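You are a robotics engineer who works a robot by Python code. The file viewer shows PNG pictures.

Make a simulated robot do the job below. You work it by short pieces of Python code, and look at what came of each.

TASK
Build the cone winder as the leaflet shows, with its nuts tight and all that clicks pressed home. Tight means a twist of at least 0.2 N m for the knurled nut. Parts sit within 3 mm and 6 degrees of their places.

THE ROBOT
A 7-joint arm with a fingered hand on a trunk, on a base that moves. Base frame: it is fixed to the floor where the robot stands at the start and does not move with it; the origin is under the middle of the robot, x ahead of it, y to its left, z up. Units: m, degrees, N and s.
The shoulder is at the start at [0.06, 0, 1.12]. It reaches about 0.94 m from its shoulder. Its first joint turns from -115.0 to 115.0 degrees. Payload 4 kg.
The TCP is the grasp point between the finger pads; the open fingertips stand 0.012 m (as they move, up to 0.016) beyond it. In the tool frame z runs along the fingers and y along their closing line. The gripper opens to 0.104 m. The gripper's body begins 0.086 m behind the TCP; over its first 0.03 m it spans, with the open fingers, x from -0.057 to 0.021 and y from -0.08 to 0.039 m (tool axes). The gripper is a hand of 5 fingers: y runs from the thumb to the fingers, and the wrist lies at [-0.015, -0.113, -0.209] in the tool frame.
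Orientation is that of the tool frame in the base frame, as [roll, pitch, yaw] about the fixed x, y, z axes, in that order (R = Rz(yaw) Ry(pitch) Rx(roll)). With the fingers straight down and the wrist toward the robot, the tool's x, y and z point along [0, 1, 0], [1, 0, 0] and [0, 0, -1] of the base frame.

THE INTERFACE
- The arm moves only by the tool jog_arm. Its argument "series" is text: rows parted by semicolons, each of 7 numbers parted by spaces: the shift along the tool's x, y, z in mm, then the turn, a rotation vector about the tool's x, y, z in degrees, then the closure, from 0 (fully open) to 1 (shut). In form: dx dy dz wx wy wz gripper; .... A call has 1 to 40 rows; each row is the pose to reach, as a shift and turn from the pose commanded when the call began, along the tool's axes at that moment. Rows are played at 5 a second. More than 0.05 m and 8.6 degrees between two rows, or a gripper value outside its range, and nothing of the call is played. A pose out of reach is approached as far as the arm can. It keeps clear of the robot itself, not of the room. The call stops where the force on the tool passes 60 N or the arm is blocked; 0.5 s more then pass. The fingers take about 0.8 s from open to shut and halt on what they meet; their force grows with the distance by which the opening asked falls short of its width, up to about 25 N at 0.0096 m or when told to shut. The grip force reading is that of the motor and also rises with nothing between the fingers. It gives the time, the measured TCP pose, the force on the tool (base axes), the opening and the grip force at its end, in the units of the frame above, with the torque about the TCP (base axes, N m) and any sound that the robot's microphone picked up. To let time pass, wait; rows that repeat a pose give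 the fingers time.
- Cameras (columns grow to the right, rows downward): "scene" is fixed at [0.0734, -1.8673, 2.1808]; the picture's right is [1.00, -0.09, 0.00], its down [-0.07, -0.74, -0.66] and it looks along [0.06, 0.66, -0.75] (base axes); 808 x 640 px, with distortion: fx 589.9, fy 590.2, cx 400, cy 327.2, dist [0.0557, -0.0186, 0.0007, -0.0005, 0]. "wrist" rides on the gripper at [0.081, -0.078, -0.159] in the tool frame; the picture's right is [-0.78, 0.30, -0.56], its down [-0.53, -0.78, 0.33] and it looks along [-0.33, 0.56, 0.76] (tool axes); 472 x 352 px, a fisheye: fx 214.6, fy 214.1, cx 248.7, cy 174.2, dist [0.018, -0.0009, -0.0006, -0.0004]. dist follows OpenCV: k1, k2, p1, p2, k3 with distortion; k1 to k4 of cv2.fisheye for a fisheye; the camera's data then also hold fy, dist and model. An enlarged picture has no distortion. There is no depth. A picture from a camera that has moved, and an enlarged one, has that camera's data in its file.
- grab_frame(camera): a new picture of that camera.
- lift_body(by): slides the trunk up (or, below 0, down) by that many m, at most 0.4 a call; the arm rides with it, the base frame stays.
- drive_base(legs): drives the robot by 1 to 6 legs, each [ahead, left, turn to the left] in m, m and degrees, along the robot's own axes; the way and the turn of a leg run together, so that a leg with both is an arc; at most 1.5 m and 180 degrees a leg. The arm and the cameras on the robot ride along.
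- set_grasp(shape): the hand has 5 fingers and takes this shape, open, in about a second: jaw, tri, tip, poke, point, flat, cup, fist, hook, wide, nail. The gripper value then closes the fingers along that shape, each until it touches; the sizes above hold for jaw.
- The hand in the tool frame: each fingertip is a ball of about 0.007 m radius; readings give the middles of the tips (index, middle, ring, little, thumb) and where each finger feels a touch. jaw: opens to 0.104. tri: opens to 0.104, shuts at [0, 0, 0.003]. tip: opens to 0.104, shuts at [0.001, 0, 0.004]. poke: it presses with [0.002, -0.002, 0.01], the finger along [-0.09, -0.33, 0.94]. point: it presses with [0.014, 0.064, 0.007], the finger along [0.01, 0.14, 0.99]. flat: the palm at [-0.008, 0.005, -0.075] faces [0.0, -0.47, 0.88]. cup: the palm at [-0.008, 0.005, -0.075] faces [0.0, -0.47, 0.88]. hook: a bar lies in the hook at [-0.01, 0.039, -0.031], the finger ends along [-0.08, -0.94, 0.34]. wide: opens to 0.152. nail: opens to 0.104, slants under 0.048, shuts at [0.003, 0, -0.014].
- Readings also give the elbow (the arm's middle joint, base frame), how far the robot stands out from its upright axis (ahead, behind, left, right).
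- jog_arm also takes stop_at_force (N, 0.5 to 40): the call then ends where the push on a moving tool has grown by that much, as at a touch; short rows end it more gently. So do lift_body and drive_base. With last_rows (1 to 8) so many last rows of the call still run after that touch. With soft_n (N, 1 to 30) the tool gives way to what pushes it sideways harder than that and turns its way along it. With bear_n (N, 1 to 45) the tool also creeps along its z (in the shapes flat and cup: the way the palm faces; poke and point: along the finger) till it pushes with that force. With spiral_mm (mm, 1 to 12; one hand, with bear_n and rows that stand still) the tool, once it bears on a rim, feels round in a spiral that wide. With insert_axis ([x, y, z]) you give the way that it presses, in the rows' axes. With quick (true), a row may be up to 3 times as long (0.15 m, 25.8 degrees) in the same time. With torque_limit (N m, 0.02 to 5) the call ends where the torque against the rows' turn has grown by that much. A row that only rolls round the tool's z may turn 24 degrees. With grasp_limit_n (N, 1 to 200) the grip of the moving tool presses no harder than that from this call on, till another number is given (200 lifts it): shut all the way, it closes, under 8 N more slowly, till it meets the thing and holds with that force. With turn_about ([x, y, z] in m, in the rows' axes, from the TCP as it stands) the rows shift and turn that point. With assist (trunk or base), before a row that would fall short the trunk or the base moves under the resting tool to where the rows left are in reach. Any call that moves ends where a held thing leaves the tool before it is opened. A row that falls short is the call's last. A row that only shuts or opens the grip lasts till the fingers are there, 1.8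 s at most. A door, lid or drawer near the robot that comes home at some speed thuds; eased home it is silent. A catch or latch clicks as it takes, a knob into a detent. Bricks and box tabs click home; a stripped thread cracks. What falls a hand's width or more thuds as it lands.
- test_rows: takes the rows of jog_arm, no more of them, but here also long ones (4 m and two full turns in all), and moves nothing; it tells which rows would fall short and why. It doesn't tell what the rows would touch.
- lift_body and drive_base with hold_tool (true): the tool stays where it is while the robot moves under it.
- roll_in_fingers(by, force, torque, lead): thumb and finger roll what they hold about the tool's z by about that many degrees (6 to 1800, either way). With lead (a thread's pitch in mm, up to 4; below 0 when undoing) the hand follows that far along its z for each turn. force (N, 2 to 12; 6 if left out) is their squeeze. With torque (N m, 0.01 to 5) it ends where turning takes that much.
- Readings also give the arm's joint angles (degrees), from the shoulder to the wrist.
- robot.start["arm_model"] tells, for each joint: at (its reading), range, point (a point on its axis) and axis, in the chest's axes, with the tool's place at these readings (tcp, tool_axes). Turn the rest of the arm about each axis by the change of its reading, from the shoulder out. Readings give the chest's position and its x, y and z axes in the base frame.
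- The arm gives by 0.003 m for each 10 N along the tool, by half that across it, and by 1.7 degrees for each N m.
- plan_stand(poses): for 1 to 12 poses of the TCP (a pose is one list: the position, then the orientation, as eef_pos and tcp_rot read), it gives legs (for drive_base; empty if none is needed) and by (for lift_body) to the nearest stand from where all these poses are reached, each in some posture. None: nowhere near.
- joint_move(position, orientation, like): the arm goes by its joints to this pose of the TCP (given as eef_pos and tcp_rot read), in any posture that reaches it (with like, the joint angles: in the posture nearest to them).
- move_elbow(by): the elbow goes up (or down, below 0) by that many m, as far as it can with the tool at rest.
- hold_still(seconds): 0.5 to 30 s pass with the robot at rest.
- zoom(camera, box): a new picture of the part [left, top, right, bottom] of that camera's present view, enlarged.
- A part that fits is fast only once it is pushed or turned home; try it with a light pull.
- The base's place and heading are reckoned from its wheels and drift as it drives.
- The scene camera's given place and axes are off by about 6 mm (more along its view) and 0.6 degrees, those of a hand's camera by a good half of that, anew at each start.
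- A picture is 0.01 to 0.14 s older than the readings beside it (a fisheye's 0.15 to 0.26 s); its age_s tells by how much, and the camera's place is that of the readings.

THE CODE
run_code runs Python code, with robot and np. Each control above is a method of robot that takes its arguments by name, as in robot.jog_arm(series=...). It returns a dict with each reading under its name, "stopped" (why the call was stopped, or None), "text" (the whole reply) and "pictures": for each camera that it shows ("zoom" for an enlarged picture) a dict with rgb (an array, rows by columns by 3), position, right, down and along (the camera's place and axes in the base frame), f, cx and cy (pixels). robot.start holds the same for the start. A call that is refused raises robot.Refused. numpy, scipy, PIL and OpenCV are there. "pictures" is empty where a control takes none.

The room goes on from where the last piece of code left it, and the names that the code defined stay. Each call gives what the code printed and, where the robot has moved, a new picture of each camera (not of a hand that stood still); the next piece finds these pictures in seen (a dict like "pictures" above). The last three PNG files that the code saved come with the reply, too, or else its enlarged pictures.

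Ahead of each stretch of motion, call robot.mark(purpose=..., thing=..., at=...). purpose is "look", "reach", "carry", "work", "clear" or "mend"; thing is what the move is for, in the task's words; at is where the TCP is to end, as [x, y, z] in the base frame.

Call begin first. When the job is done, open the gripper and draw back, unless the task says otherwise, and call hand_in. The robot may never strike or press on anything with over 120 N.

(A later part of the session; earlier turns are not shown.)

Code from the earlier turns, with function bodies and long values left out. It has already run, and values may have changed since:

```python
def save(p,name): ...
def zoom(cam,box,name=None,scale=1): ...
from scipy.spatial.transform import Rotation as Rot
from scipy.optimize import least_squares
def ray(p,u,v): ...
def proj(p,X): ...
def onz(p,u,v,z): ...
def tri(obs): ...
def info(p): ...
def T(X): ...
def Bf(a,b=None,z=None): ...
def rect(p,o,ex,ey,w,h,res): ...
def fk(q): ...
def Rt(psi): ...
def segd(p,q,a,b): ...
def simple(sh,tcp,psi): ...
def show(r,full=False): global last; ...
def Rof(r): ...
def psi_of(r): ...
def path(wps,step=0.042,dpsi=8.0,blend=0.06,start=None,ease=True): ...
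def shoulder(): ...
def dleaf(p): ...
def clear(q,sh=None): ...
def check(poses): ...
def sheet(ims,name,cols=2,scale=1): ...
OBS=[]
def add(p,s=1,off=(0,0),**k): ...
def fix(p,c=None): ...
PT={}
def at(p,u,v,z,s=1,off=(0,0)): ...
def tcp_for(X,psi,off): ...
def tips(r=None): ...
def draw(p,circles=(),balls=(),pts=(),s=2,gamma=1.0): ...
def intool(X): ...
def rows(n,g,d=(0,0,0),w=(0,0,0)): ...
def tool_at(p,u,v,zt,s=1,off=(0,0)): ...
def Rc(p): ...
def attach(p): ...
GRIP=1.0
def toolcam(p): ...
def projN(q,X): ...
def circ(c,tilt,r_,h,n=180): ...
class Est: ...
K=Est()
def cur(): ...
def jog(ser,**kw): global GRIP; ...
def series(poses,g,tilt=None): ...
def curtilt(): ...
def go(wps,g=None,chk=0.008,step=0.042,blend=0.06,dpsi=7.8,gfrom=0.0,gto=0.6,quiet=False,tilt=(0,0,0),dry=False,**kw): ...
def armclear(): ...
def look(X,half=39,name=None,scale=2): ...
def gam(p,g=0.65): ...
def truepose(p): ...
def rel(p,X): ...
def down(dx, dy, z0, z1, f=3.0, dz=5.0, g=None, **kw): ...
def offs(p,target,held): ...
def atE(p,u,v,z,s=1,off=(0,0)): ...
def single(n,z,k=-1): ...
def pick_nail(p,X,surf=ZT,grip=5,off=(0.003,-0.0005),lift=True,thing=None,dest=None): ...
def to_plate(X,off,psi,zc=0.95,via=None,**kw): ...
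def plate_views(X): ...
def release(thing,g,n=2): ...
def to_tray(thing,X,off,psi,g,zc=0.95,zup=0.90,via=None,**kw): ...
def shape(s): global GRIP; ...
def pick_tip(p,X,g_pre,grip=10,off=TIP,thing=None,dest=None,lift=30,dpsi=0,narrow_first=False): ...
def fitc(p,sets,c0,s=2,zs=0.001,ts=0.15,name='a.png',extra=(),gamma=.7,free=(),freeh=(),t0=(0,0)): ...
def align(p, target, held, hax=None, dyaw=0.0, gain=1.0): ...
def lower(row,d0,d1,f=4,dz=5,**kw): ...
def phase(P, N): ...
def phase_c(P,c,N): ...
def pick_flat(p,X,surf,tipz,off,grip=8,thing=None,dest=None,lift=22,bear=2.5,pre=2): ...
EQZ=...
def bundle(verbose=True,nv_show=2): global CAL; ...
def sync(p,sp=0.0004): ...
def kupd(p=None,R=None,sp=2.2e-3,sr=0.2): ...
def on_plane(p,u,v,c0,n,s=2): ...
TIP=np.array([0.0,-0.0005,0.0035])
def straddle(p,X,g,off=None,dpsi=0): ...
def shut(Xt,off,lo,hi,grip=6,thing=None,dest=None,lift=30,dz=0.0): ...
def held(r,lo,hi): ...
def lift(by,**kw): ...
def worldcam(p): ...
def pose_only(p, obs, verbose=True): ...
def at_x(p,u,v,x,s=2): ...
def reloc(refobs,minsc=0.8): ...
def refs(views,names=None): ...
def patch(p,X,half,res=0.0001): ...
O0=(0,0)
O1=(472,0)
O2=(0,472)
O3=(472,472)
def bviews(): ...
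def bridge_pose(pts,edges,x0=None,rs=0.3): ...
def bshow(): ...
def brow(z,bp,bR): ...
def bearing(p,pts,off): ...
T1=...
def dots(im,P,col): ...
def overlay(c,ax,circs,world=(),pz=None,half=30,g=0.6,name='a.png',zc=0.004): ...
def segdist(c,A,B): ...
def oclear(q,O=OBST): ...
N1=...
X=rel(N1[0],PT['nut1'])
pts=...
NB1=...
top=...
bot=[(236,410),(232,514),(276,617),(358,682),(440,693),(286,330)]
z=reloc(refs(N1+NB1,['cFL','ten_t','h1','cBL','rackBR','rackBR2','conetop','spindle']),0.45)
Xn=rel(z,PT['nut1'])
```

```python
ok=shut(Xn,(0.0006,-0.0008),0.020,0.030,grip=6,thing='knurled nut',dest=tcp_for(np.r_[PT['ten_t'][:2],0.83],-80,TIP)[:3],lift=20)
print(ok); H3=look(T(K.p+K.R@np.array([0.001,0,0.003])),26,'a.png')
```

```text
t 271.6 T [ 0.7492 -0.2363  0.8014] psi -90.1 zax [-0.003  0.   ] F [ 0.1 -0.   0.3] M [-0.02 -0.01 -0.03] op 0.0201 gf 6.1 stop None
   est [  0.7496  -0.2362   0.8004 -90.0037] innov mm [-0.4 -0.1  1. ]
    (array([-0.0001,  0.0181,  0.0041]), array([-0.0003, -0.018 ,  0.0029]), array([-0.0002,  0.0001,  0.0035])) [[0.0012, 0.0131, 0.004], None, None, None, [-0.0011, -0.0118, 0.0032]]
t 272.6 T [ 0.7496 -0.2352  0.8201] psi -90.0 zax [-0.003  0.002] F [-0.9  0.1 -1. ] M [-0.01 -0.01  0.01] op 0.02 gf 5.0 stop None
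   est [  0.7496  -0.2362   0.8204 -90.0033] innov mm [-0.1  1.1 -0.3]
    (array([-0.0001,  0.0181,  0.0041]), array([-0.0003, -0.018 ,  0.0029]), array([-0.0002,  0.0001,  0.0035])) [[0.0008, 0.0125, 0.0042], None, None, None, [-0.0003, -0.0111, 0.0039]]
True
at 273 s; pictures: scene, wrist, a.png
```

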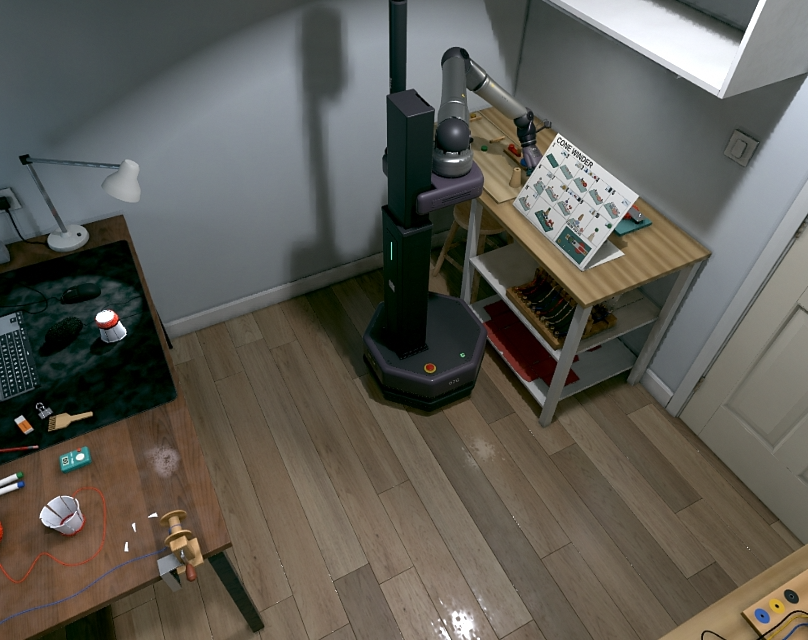

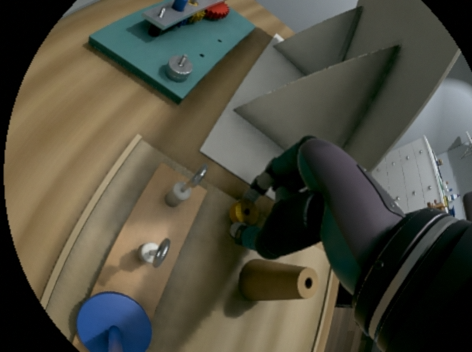

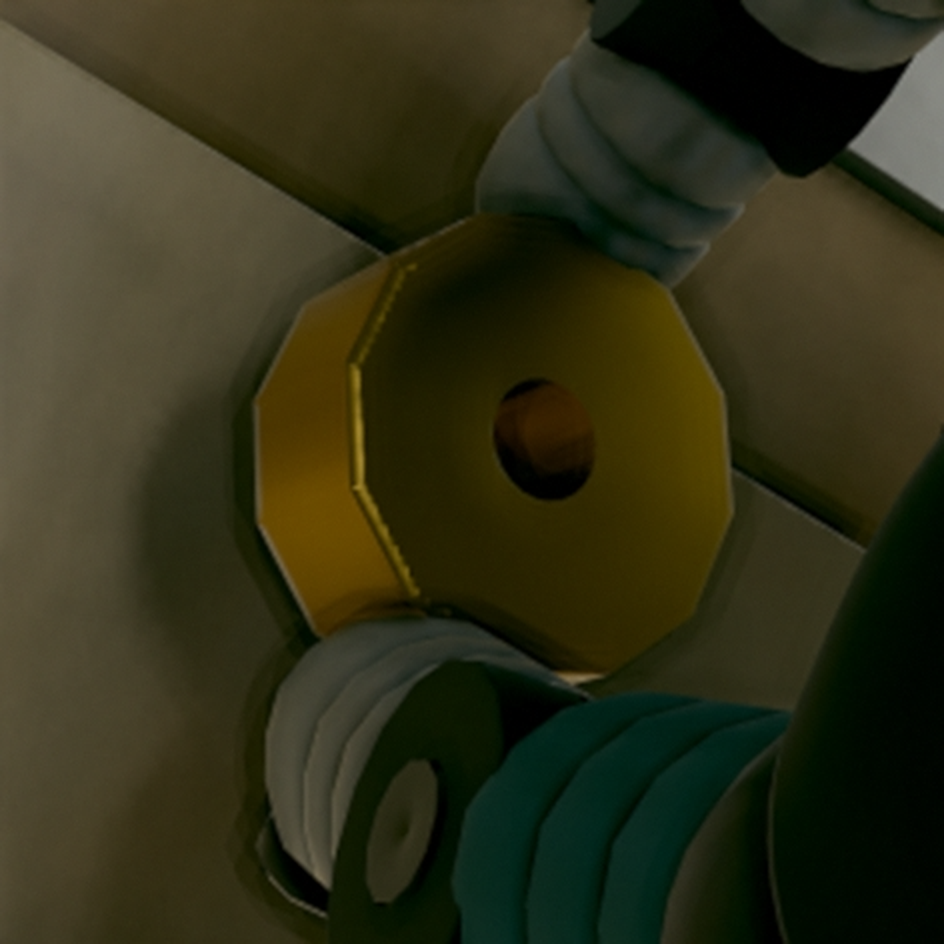

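```python
def fitnut(p,top,bot,c0,s=2,R0=0.0126,H0=0.011,sR=0.0002,sH=0.002,zs=0.002,hole=None,name=None):
    q=toolcam(p)
    def verts(x,idx,h):
        a=x[5]+x[8]*np.radians(30)*np.array(idx); P=np.c_[x[6]*np.cos(a),x[6]*np.sin(a),np.full(len(a),h)]
        return x[:3]+Rot.from_rotvec([x[3],x[4],0]).apply(P)
    f=lambda P:(np.array(P,float)+.5)/s-.5
    best=None
    for sg in (1,-1):
      for ph in np.radians(np.arange(0,360,60)):
        def res(y):
            x=np.r_[y,sg]; o=list((projN(q,verts(x,list(top),0))-f(list(top.values()))).ravel())
            if bot: o+=list((projN(q,verts(x,list(bot),x[7]))-f(list(bot.values()))).ravel())
            if hole is not None: o+=list((projN(q,x[None,:3])-f([hole])).ravel())
            return np.r_[o,(x[2]-c0[2])/zs,(x[6]-R0)/sR,(x[7]-H0)/sH,x[3:5]/0.2]
        so=least_squares(res,np.r_[c0,0,0,ph,R0,H0],x_scale=[.001]*3+[.02]*3+[.001]*2,loss='soft_l1')
        if best is None or so.cost<best[0].cost: best=(so,sg)
    so,sg=best; x=so.x; ax=Rot.from_rotvec([x[3],x[4],0]).apply([0,0,1])
    print('nut top mm',np.round(x[:3]*1000,2),'axis',np.round(ax,3),'R,H',np.round(x[6:8]*1000,2),'phase %.1f'%(np.degrees(x[5])%30),'rms %.2f'%np.sqrt(np.mean(so.fun[:-5]**2)))
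    return x[:3],ax
n1,an1=fitnut(H3,{0:(478,214),2:(667,288),3:(726,393),4:(732,511),5:(694,616),6:(600,678),8:(415,598),9:(356,486),10:(355,366),11:(400,264)},{11:(304,304),10:(256,404),9:(258,521),8:(316,632)},np.array([0.001,0,-0.0004]),hole=(544,439),zs=0.0005)
c=cur(); hb=n1+an1*0.014
q=tcp_for(PT['ten_t']+[0,0,0.006],-80,hb)
wp=[(0.756,-0.205,0.872,-90),(0.785,-0.195,0.935,-90),(0.868,-0.25,0.935,-86),(q[0],q[1]+0.005,0.885,-80),q]
for x in path(wp,blend=0.04): print(np.round(x,3),np.round(clear(x),3),{k:float(v) for k,v in oclear(x).items()})
print(np.round(clear(q-[0,0,0.02,0]),3))
```

```text
nut top mm [ 0.31  0.3  -0.48] axis [ 0.013 -0.006  1.   ] R,H [12.88 10.15] phase 19.7 rms 1.60
[  0.751  -0.227   0.835 -89.98 ] [0.01  0.22  0.457 0.145 0.209] {'cone': 0.03, 'eye2': 0.03, 'eye1': 0.034, 'spin': 0.077}
[  0.756  -0.212   0.864 -89.994] [0.016 0.215 0.442 0.149 0.204] {'cone': 0.031, 'eye2': 0.025, 'eye1': 0.041, 'spin': 0.069}
[  0.768  -0.201   0.899 -90.   ] [0.023 0.203 0.431 0.141 0.194] {'cone': 0.056, 'eye2': 0.029, 'eye1': 0.037, 'spin': 0.076}
[  0.791  -0.202   0.928 -89.543] [0.023 0.18  0.433 0.126 0.177] {'cone': 0.092, 'eye2': 0.041, 'eye1': 0.049, 'spin': 0.091}
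[  0.824  -0.221   0.935 -88.127] [0.021 0.15  0.451 0.114 0.158] {'cone': 0.122, 'eye2': 0.045, 'eye1': 0.063, 'spin': 0.108}
[  0.854  -0.244   0.933 -86.448] [0.034 0.122 0.475 0.107 0.141] {'cone': 0.151, 'eye2': 0.058, 'eye1': 0.085, 'spin': 0.126}
[  0.873  -0.276   0.921 -84.363] [0.043 0.107 0.508 0.107 0.136] {'cone': 0.174, 'eye2': 0.073, 'eye1': 0.109, 'spin': 0.147}
[  0.88   -0.309   0.903 -82.216] [0.045 0.103 0.542 0.109 0.14 ] {'cone': 0.186, 'eye2': 0.092, 'eye1': 0.12, 'spin': 0.168}
[  0.885  -0.339   0.88  -80.353] [0.041 0.1   0.574 0.114 0.141] {'cone': 0.192, 'eye2': 0.095, 'eye1': 0.132, 'spin': 0.183}
[  0.886  -0.348   0.855 -80.   ] [0.044 0.099 0.582 0.117 0.138] {'cone': 0.183, 'eye2': 0.088, 'eye1': 0.13, 'spin': 0.174}
[  0.886  -0.349   0.844 -80.   ] [0.036 0.099 0.583 0.118 0.136] {'cone': 0.179, 'eye2': 0.085, 'eye1': 0.126, 'spin': 0.169}
[0.027 0.099 0.583 0.12  0.131]
at 273 s; pictures: none, as the robot has not moved
```

```python
OBS[:]=[(p,('nut1_old' if n=='nut1' else n),u,v) for p,n,u,v in OBS]; EQZ[4]=['nut1_old','nut2','nut3']
r=go(wp,blend=0.04,chk=0.005); print(tips(),r.get('touch'))
z=reloc(refs(T1),0.45); print('stud top in tool',rel(z,PT['ten_t'])*1000,'held',hb*1000)
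H=overlay(n1,an1,[(0.0129,0),(0.0129,0.010),(0.0033,0)],[(PT['ten_t'],0.003),(np.r_[PT['ten_t'][:2],0.8102],0.015)],z,zc=0.012)
```

```text
rows 11 min leaf/back/left/cup/reach [0.01  0.099 0.431 0.107 0.136] [ 0  9  2  6 10]
t 275.3 T [ 0.8886 -0.3504  0.845 ] psi -80.2 zax [0.003 0.001] F [ 0.1 -0.4 -0.8] M [-0.02  0.01  0.04] op 0.02 gf 5.7 stop None
   est [  0.8867  -0.3492   0.8439 -80.0389] innov mm [ 2.2 -1.3  1.3]
   q [-37.0, 79.0, -53.4, 73.4, 22.6, 44.5, 81.8] elbow [ 0.5808 -0.1109  1.2326] ideal [ 0.6214 -0.2718  1.314 ] armclear 0.042
(array([-0.0001,  0.0181,  0.0041]), array([-0.0003, -0.018 ,  0.0029]), array([-0.0002,  0.0001,  0.0035])) [[0.0009, 0.0132, 0.0045], None, None, None, [-0.0014, -0.0127, 0.0028]]
   pose E mm [-0.7  0.7  1.2] deg [0.05 0.04 0.03] {'cBL': 0.05, 'sL_t': 0.27, 'h1': 0.14, 'yel_t': 0.22, 'cBR': 0.52, 'h2': 0.09}
stud top in tool [-1.2305 -0.9323 22.0333] held [ 0.4902  0.2153 13.5185]
at 275 s; pictures: scene, wrist, a.png
```

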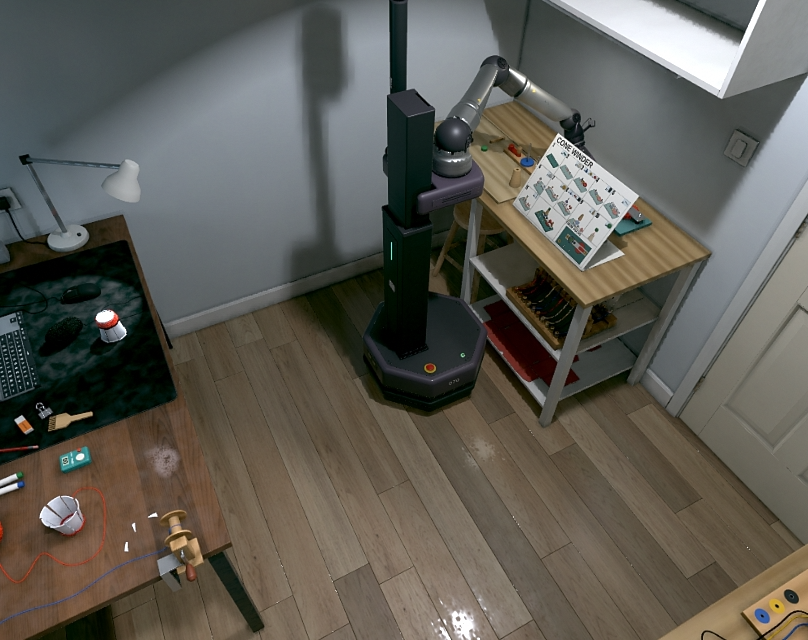

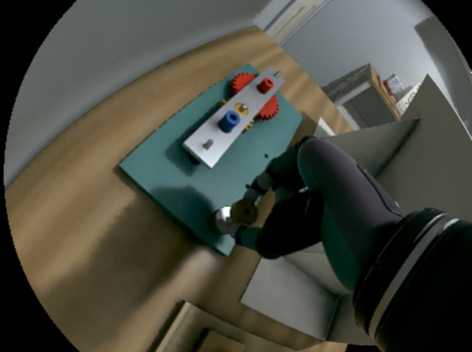

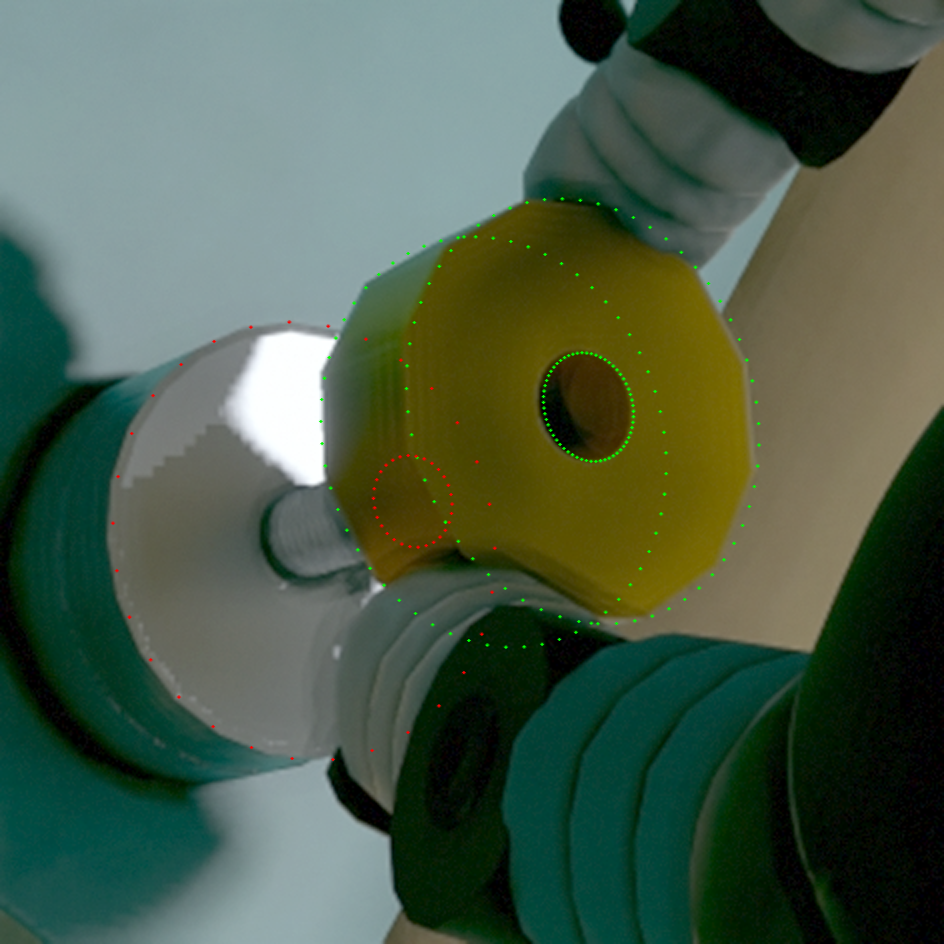

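```python
hb=np.array([0.0004,0.0002,0.0135])
row=align(z,PT['ten_t'],hb)
r=jog(row(-5.5)+'; '+row(-2.5))
z=reloc(refs(T1),0.45); print('stud top in tool',rel(z,PT['ten_t'])*1000,'held',hb*1000)
row=align(z,PT['ten_t'],hb)
r=jog('; '.join(row(d) for d in (-1,1,3,5,7,9)),stop_at_force=3); print(tips(),r.get('touch'),r.get('sound'))
z=reloc(refs(T1),0.45); print('stud top in tool',rel(z,PT['ten_t'])*1000,'held',hb*1000)
H=overlay(n1,an1,[(0.0129,0),(0.0129,0.010),(0.0033,0)],[(PT['ten_t'],0.003),(np.r_[PT['ten_t'][:2],0.8102],0.015)],z,zc=0.012)
```

```text
gap 8.5 row at entry -1.63 -1.13 8.53 0.00 0.00 0.00 1.0000
t 276.0 T [ 0.8846 -0.3495  0.8399] psi -80.2 zax [0.003 0.001] F [-0.6  0.3 -0.6] M [-0.03  0.03  0.  ] op 0.02 gf 5.7 stop None
   est [  0.8864  -0.3491   0.8402 -80.0854] innov mm [-2.  -0.5 -0.3]
   pose E mm [-1.8 -0.8  1.5] deg [-0.04  0.    0.01] {'cBL': 0.07, 'sL_t': 0.16, 'h1': 0.02, 'yel_t': 0.42, 'cBR': 0.19, 'h2': 0.06}
stud top in tool [ 1.6592 -1.0308 15.1901] held [ 0.4  0.2 13.5]
gap 1.7 row at entry 1.26 -1.23 1.69 0.00 0.00 0.00 1.0000
t 278.0 T [ 0.8848 -0.3478  0.829 ] psi -80.2 zax [ 0.005 -0.001] F [ 1.9 -2.3  0.4] M [-0.01  0.01 -0.01] op 0.0198 gf 6.0 stop stopped in row 6: the force on the tool changed by as much as was asked; the commanded pose now lies on the row's line, as far along as the tool got
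   est [  0.8863  -0.3489   0.829  -80.2085] innov mm [-1.7  1.3  0.3]
(array([-0.0001,  0.0181,  0.0041]), array([ 0.0008, -0.0173,  0.0031]), array([0.0003, 0.0004, 0.0036])) [[0.0012, 0.0128, 0.004], None, None, None, [-0.001, -0.0124, 0.0033]] None
   pose E mm [ 1.  -0.  -1.2] deg [-0.05  0.    0.02] {'cBL': 0.09, 'sL_t': 0.19, 'h1': 0.09, 'yel_t': 0.37, 'cBR': 0.17, 'h2': 0.18}
stud top in tool [1.4016 0.604  2.9792] held [ 0.4  0.2 13.5]
at 278 s; pictures: scene, wrist, a.png
```

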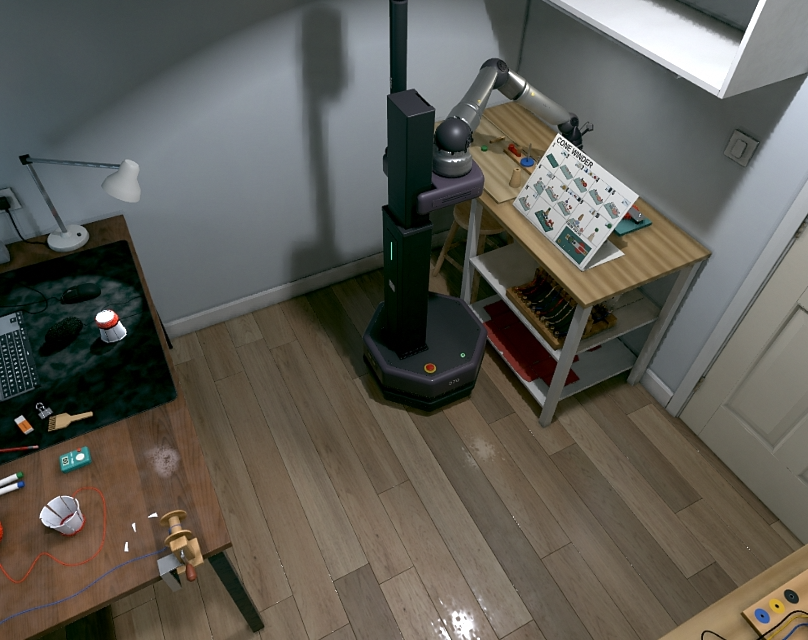

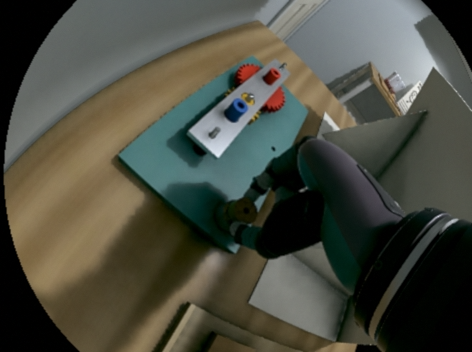

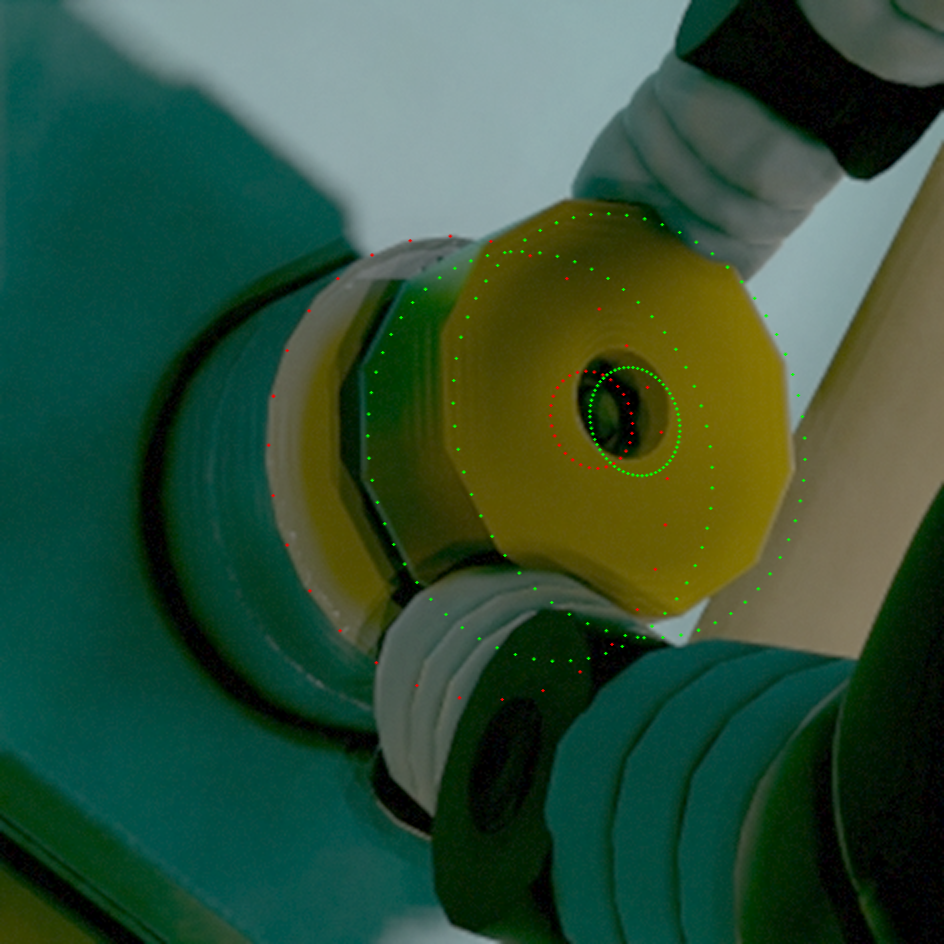

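```python
r=jog('0.9 0.5 0.5 0 0 0 1; 0.9 0.5 1.5 0 0 0 1; 0.9 0.5 2.5 0 0 0 1; 0.9 0.5 3.5 0 0 0 1; 0.9 0.5 4.5 0 0 0 1; 0.9 0.5 5.5 0 0 0 1',stop_at_force=5); print(tips(),r.get('touch'),r.get('sound'))
z=reloc(refs(T1),0.45); print('stud top in tool',rel(z,PT['ten_t'])*1000,'held',hb*1000)
H=overlay(n1,an1,[(0.0129,0),(0.0129,0.010),(0.0033,0)],[(PT['ten_t'],0.002),(np.r_[PT['ten_t'][:2],0.8102],0.015)],z,zc=0.012)
```

```text
t 279.6 T [ 0.8859 -0.3468  0.8282] psi -80.3 zax [ 0.004 -0.001] F [-0.6 -1.2  1.5] M [ 0.    0.   -0.02] op 0.0197 gf 6.8 stop stopped in row 5: the force on the tool changed by as much as was asked; the commanded pose now lies on the row's line, as far along as the tool got
   est [  0.8864  -0.349    0.8281 -80.2749] innov mm [-0.5  2.3  6.5]
(array([-0.0001,  0.0181,  0.0041]), array([-0.0016, -0.0174,  0.0032]), array([-0.0009,  0.0004,  0.0037])) [[0.0011, 0.0141, 0.0041], None, None, None, [-0.0016, -0.011, 0.0029]] None
   lost h1 0.32
   pose E mm [-0.4  0.1 -1.8] deg [-0.08  0.    0.03] {'cBL': 0.08, 'sL_t': 0.19, 'yel_t': 0.27, 'cBR': 0.25, 'h2': 0.16}
stud top in tool [-0.169   0.6437  2.1519] held [ 0.4  0.2 13.5]
at 280 s; pictures: scene, wrist, a.png
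```

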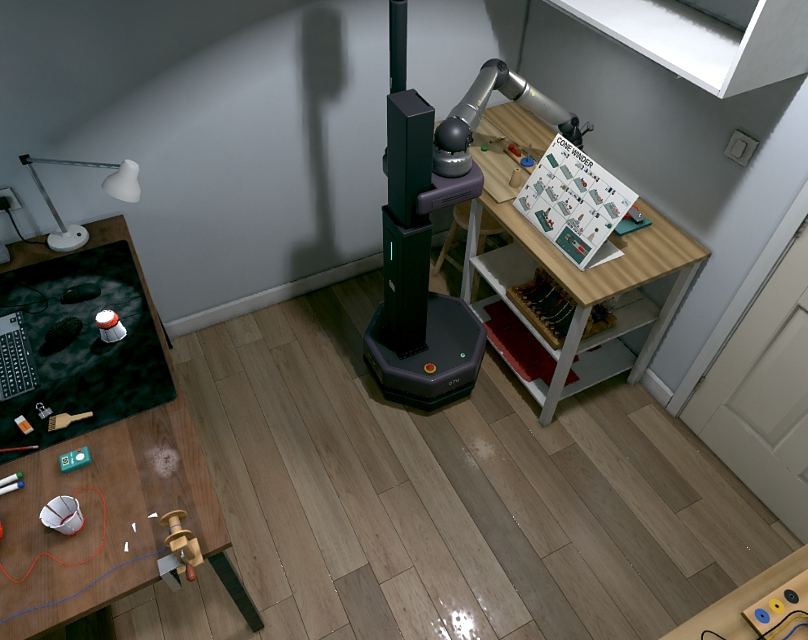

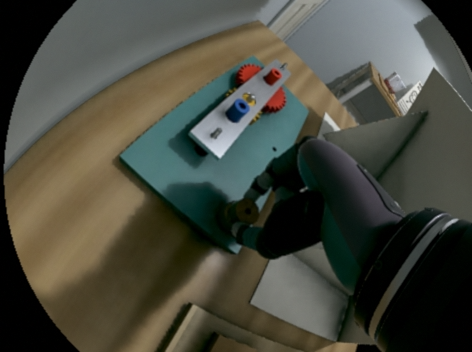

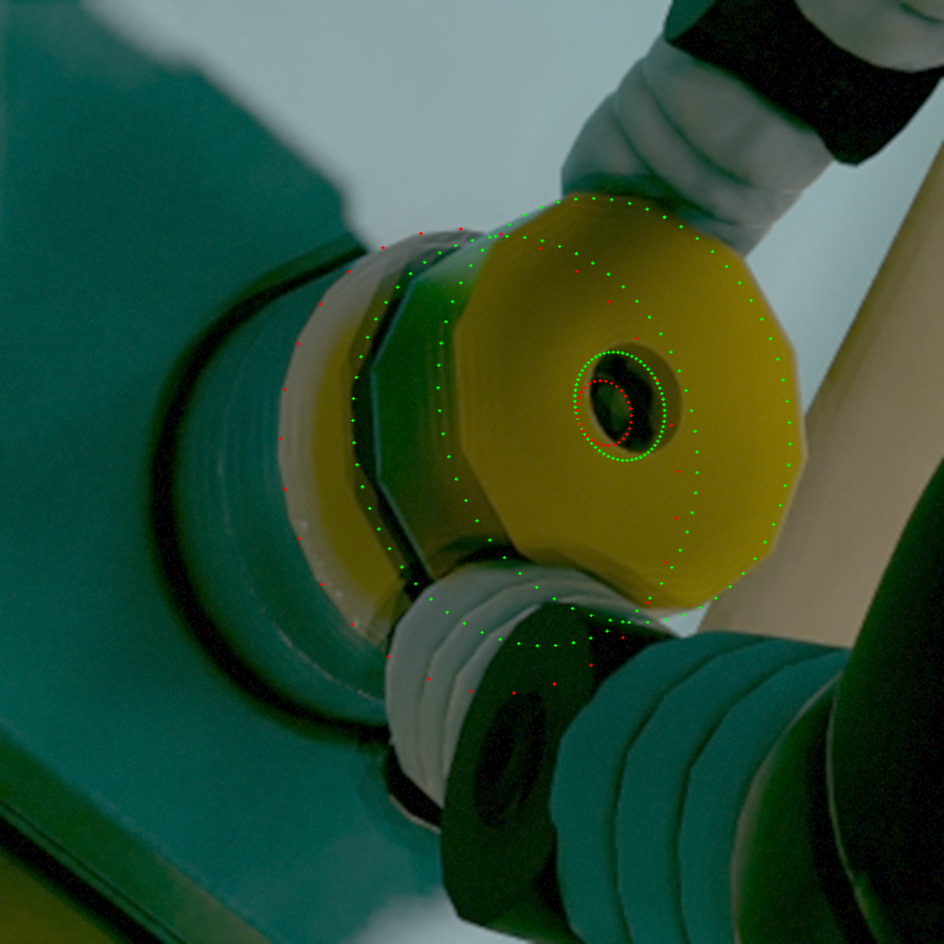

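```python
def roll(by,**kw):
    global GRIP
    r=robot.roll_in_fingers(by=by,**kw); GRIP=1-r['opening']/0.104
    K.P=K.P+np.eye(3)*0.003**2; K.Pr+=25; kupd(np.array(r['eef_pos']),Rof(r)); show(r); print(r['text'][:600]); return r
robot.mark(purpose='work',thing='knurled nut',at=Bf(cur()[:3]-[0,0,0.004]).tolist())
r=roll(360,force=6,torque=0.3,lead=1.0)
print({k:v for k,v in r.items() if k not in('text','pictures')})
z=reloc(refs(T1),0.45); print('stud top in tool',rel(z,PT['ten_t'])*1000)
H=overlay(n1,an1,[],[(PT['ten_t'],0.002),(np.r_[PT['ten_t'][:2],0.8102],0.015),(np.r_[PT['ten_t'][:2],0.8275],0.0129)],z,zc=0.012)
```

```text
t 298.2 T [ 0.8863 -0.3468  0.8261] psi -80.2 zax [0.003 0.001] F [-0.4 -0.2 -0.2] M [-0.01  0.    0.02] op 0.0248 gf 0.1 stop None
clock: 298.2
eef_pos: [0.9517, 0.0022, 0.8261]
tcp_rot: [-180.0, -0.2, 31.3]
contact_force: [-0.3, -0.3, -0.2]
torque: [-0.01, 0.0, 0.02]
opening: 0.0248
gripper_force: 0.1
shape: tip
fingertips: [[0.0065, 0.0217, 0.0047], [-0.0091, -0.0022, -0.0507], [-0.0243, -0.0063, -0.0586], [-0.0371, -0.0066, -0.0649], [-0.0074, -0.0205, 0.003]]
joint angles: [-37.0, 81.0, -52.7, 72.5, 22.9, 43.8, 83.2]
elbow: [0.5805, 0.1106, 1.2182]
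trunk travel left (down, up): [-0.747, 0.243]
robot x, y, heading: [0.3419, -0.2046, 21.3]
stands out: [0.672, 0.276, 0.291, 0.276]
chest position: [0.3459, -0.2017, 1.1668
{'stopped': None, 'clock': 298.2, 'eef_pos': [0.9517, 0.0022, 0.8261], 'tcp_rot': [-180.0, -0.2, 31.3], 'contact_force': [-0.3, -0.3, -0.2], 'torque': [-0.01, 0.0, 0.02], 'opening': 0.0248, 'gripper_force': 0.1, 'shape': 'tip', 'fingertips': [[0.0065, 0.0217, 0.0047], [-0.0091, -0.0022, -0.0507], [-0.0243, -0.0063, -0.0586], [-0.0371, -0.0066, -0.0649], [-0.0074, -0.0205, 0.003]], 'joint angles': [-37.0, 81.0, -52.7, 72.5, 22.9, 43.8, 83.2], 'elbow': [0.5805, 0.1106, 1.2182], 'trunk travel left (down, up)': [-0.747, 0.243], 'robot x, y, heading': [0.3419, -0.2046, 21.3], 'stands out': [0.672, 0.276, 0.291, 0.276], 'chest position': [0.3459, -0.2017, 1.1668], 'chest axes': [[0.9311, 0.3649, -0.002], [-0.3649, 0.9311, -0.0013], [0.0014, 0.002, 1.0]], 'fingers rolled': 360.0, 'strokes': 9}
   lost h1 0.27
   pose E mm [-0.4 -0.6 -0.6] deg [-0.02  0.01 -0.01] {'cBL': 0.03, 'sL_t': 0.15, 'yel_t': 0.37, 'cBR': 0.08, 'h2': 0.06}
stud top in tool [-0.2921  1.612   0.6661]
at 298 s; pictures: scene, wrist, a.png
```

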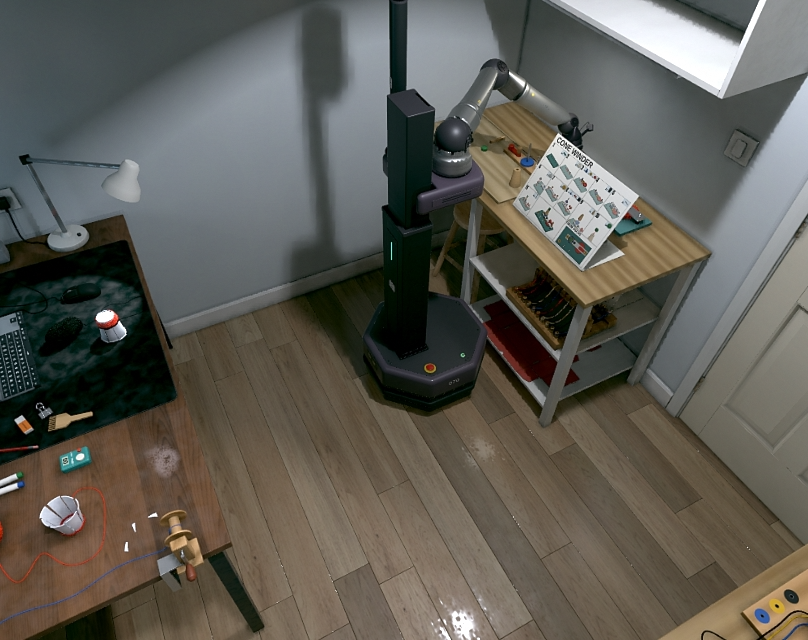

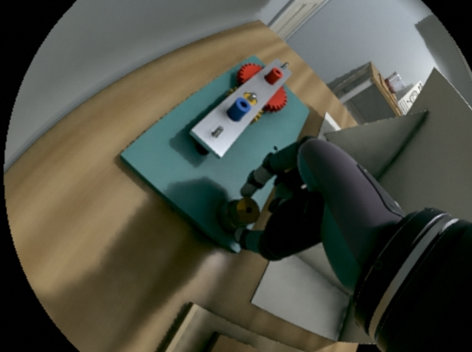

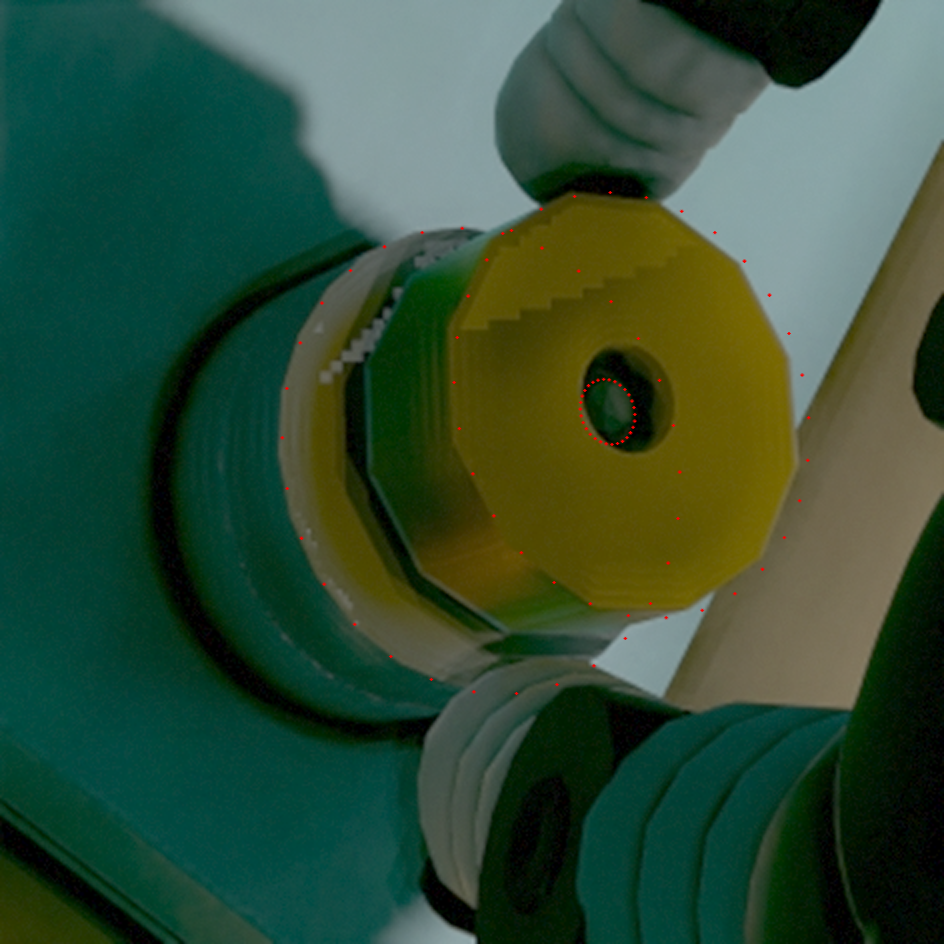

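```python
print(r['text'][600:])
def nutz(H,z,stud,hole,s=2):
    # height at which the ray through the bore's middle passes the stud's axis
    t,R=truepose(z); o,d=ray(toolcam(H),(hole[0]+.5)/s-.5,(hole[1]+.5)/s-.5); o=T(t+R@o); d=T(R@d)
    k=((np.array(stud[:2])-o[:2])@d[:2])/(d[:2]@d[:2]); X=o+k*d; print('nut top z %.4f miss mm %.2f'%(X[2],np.linalg.norm(X[:2]-stud[:2])*1000)); return X[2]
nutz(H,z,PT['ten_t'],(627,399))
n_,a_=fitnut(H,{0:(572,194),1:(660,202),2:(738,264),3:(789,357),4:(796,462),5:(762,555),6:(684,609),7:(590,605),9:(456,445),10:(450,325)},{10:(367,362),9:(369,470),8:(416,567),7:(502,628)},rel(z,np.r_[PT['ten_t'][:2],0.8265]),hole=(627,399),R0=0.0129,H0=0.010,zs=0.001)
t,R=truepose(z); print(T(t+R@n_))
```

```text
]
chest axes: [[0.9311, 0.3649, -0.002], [-0.3649, 0.9311, -0.0013], [0.0014, 0.002, 1.0]]
fingers rolled: 360.0
strokes: 9
nut top z 0.8265 miss mm 0.26
nut top mm [-0.16  1.95 -1.57] axis [0.009 0.017 1.   ] R,H [12.87  9.99] phase 19.6 rms 0.77
[ 0.8872 -0.3495  0.8264]
at 298 s; pictures: none, as the robot has not moved
```

```python
jog('0 1 0 0 0 0 0.72',grasp_limit_n=200)
r=roll(1080,force=6,torque=0.3,lead=1.0)
print({k:v for k,v in r.items() if k in('stopped','fingers rolled','strokes','sound')}, r['text'][-300:])
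z=reloc(refs(T1),0.45); print('stud top in tool',rel(z,PT['ten_t'])*1000)
H=overlay(n1,an1,[],[(PT['ten_t'],0.002),(np.r_[PT['ten_t'][:2],0.8102],0.015),(np.r_[PT['ten_t'][:2],0.8242],0.0129)],z,zc=0.012)
```

```text
t 298.8 T [ 0.8863 -0.3469  0.8261] psi -80.2 zax [0.003 0.001] F [-0.5  0.3  0. ] M [-0.01  0.06 -0.03] op 0.0266 gf 0.2 stop None
   est [  0.8871  -0.3484   0.8249 -80.1968] innov mm [-0.8  1.6  1.2]
t 367.4 T [ 0.8863 -0.3525  0.8249] psi -127.7 zax [0. 0.] F [-0.4  0.5  0.3] M [0.03 0.01 0.02] op 0.0323 gf 0.0 stop None
clock: 367.4
eef_pos: [0.9538, -0.0032, 0.8249]
tcp_rot: [-180.0, 0.0, -16.2]
contact_force: [-0.6, 0.3, 0.3]
mean force: [-1.17, 1.38, -0.27]
torque: [0.02, 0.02, 0.02]
opening: 0.0323
gripper_force: 0.0
shape: tip
fingertips: [[-0.0004, 0.022, 0.0043], [-0.0084, -0.0043, -0.0486], [-0.0248, -0.0068, -0.0556], [-0.0361, -0.0074, -0.0618], [-0.0002, -0.0238, 0.0031]]
touch: [-, -, -, -, [0.0014, -0.0172, 0.0036]]
joint angles: [-22.5, 86.8, -49.6, 43.6, 23.1, 84.6, 123.7]
elbow: [0.6481, 0.0619, 1.1773]
trunk travel left (down, up): [-0.746, 0.244]
robot x, y, heading: [0.3419, -0.2046, 21.3]

{'stopped': None, 'fingers rolled': 1080.0, 'strokes': 26} 3]
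trunk travel left (down, up): [-0.746, 0.244]
robot x, y, heading: [0.3419, -0.2046, 21.3]
stands out: [0.749, 0.276, 0.276, 0.276]
chest position: [0.3451, -0.2022, 1.1589]
chest axes: [[0.931, 0.3649, -0.0023], [-0.3649, 0.931, -0.0011], [0.0017, 0.0019, 1.0]]
fingers rolled: 1080.0
strokes: 26
   lost cBL 0.24
   lost sL_t 0.3
   lost h1 0.98
   pose E mm [-3.   5.2  2.2] deg [-0.05 -0.03  0.01] {'yel_t': 2.8, 'cBR': 1.94, 'h2': 0.05}
stud top in tool [ 5.0896 -0.4148  3.0345]
at 367 s; pictures: scene, wrist, a.png
```

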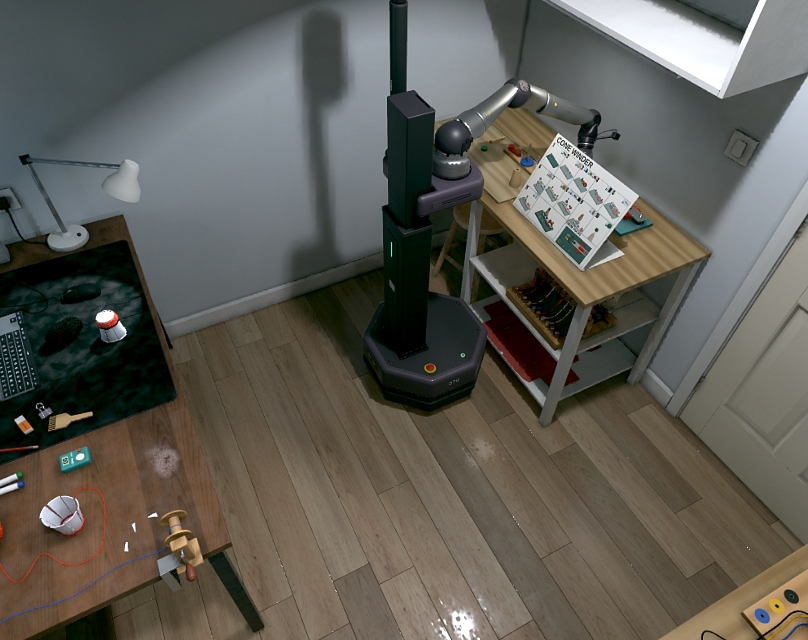

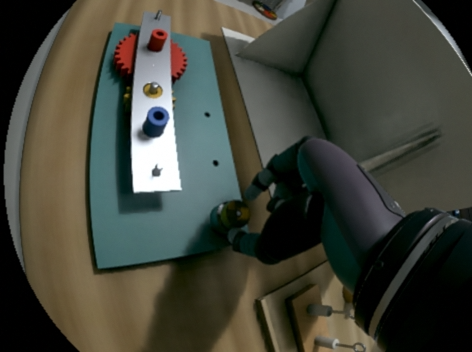

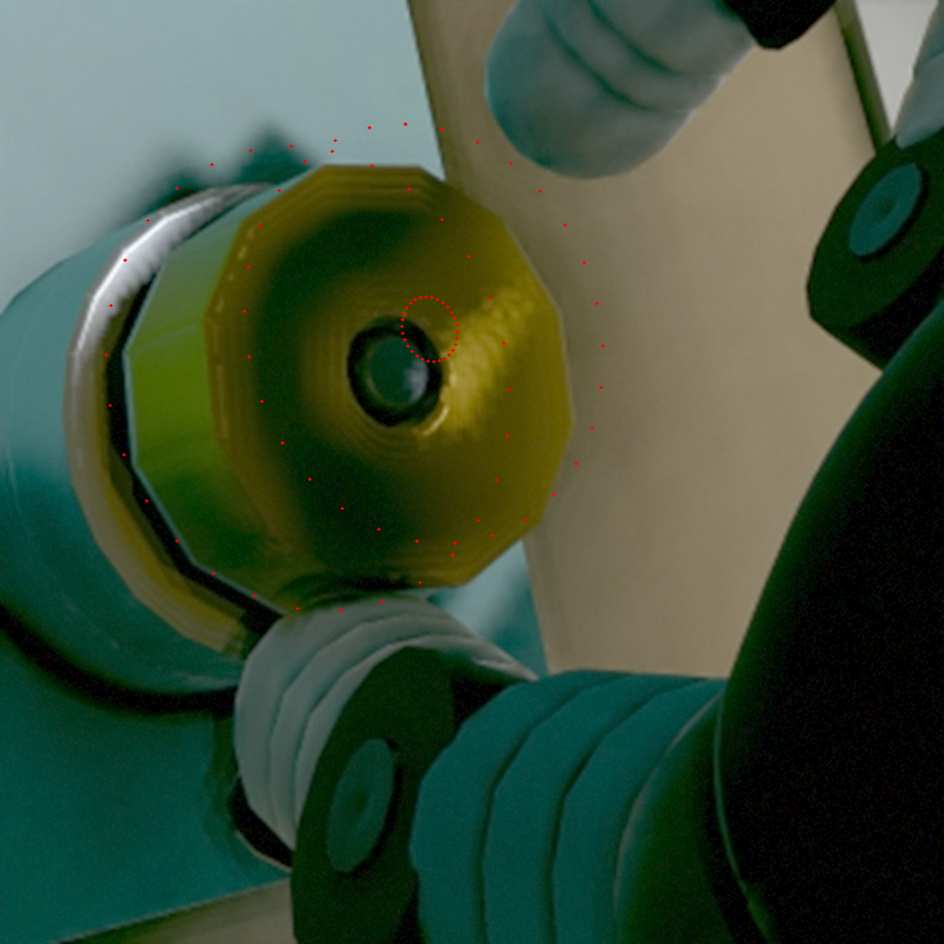

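```python
W1=[look(PT['cBL'],24),look(PT['sL_t'],24),look(PT['h1'],24),look(PT['h2'],24),look(PT['cBR'],24),look(PT['cFR'],24),look(PT['yel_t'],24),look(PT['eye2'],30)]
sheet([gam(p,.7) for p in W1[:4]],'a.png'); sheet([gam(p,.7) for p in W1[4:]],'b.png')
print(r['text'][:r['text'].find('trunk travel')])
```

```text
clock: 367.4
eef_pos: [0.9538, -0.0032, 0.8249]
tcp_rot: [-180.0, 0.0, -16.2]
contact_force: [-0.6, 0.3, 0.3]
mean force: [-1.17, 1.38, -0.27]
torque: [0.02, 0.02, 0.02]
opening: 0.0323
gripper_force: 0.0
shape: tip
fingertips: [[-0.0004, 0.022, 0.0043], [-0.0084, -0.0043, -0.0486], [-0.0248, -0.0068, -0.0556], [-0.0361, -0.0074, -0.0618], [-0.0002, -0.0238, 0.0031]]
touch: [-, -, -, -, [0.0014, -0.0172, 0.0036]]
joint angles: [-22.5, 86.8, -49.6, 43.6, 23.1, 84.6, 123.7]
elbow: [0.6481, 0.0619, 1.1773]
at 367 s; pictures: a.png, b.png
```

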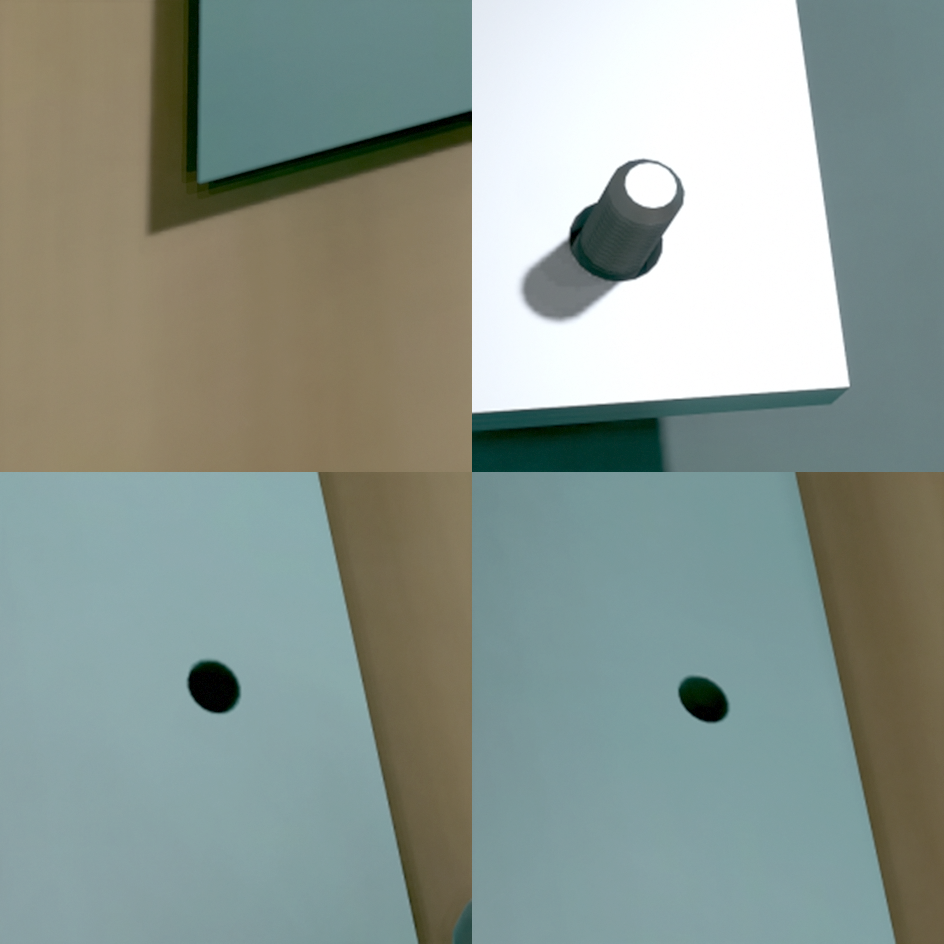

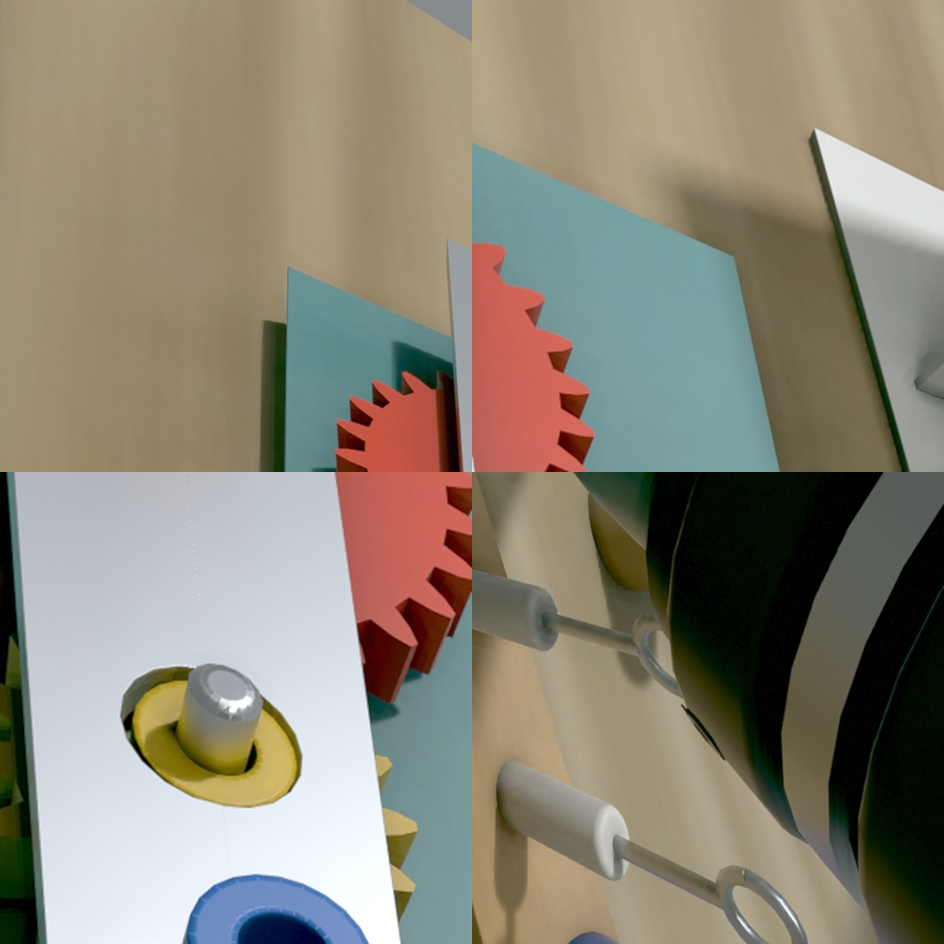

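```python
M=[(W1[0],'cBL',198,184,O0),(W1[1],'sL_t',651,185,O1),(W1[2],'h1',214,686.5,O2),(W1[3],'h2',703.5,699,O3),(W1[4],'cBR',288,267,O0),(W1[5],'cFR',734,257,O1),(W1[6],'yel_t',228,685,O2)]
bundle.E[tuple(W1[0]['tcp'])]=np.zeros(6)
for p_,n,u,v,o in M:
    X=atE(p_,u,v,PT[n][2],1,o); print(n,np.round((X-PT[n])[:2]*1000,1))
for n in ('eye1b','eye2b'):
    p0,_,u0,v0=[o for o in OBS if o[1]==n][0]
    u,v={'eye1b':(614,842),'eye2b':(548,619)}[n]
    t,R=truepose(p0); o1,d1=ray(toolcam(p0),u0,v0); o1=t+R@o1; d1=R@d1
    t,R=truepose(W1[7]); o2,d2=ray(toolcam(W1[7]),u-472,v-472); o2=t+R@o2; d2=R@d2
    k=np.linalg.lstsq(np.c_[d1,-d2],o2-o1,rcond=None)[0]; print(n,T(o1+k[0]*d1),T(o2+k[1]*d2))
```

```text
cBL [ 9.4 -5.3]
sL_t [ 6.7 -4.9]
h1 [ 5.8 -3.1]
h2 [ 4.3 -3.4]
cBR [ 1.5 -7.7]
cFR [ 0.3 -4.1]
yel_t [ 4.5 -5.8]
eye1b [ 0.8132 -0.1655  0.8306] [ 0.812  -0.1666  0.8309]
eye2b [ 0.8128 -0.2151  0.8309] [ 0.8117 -0.2161  0.8315]
at 367 s; pictures: none, as the robot has not moved
```

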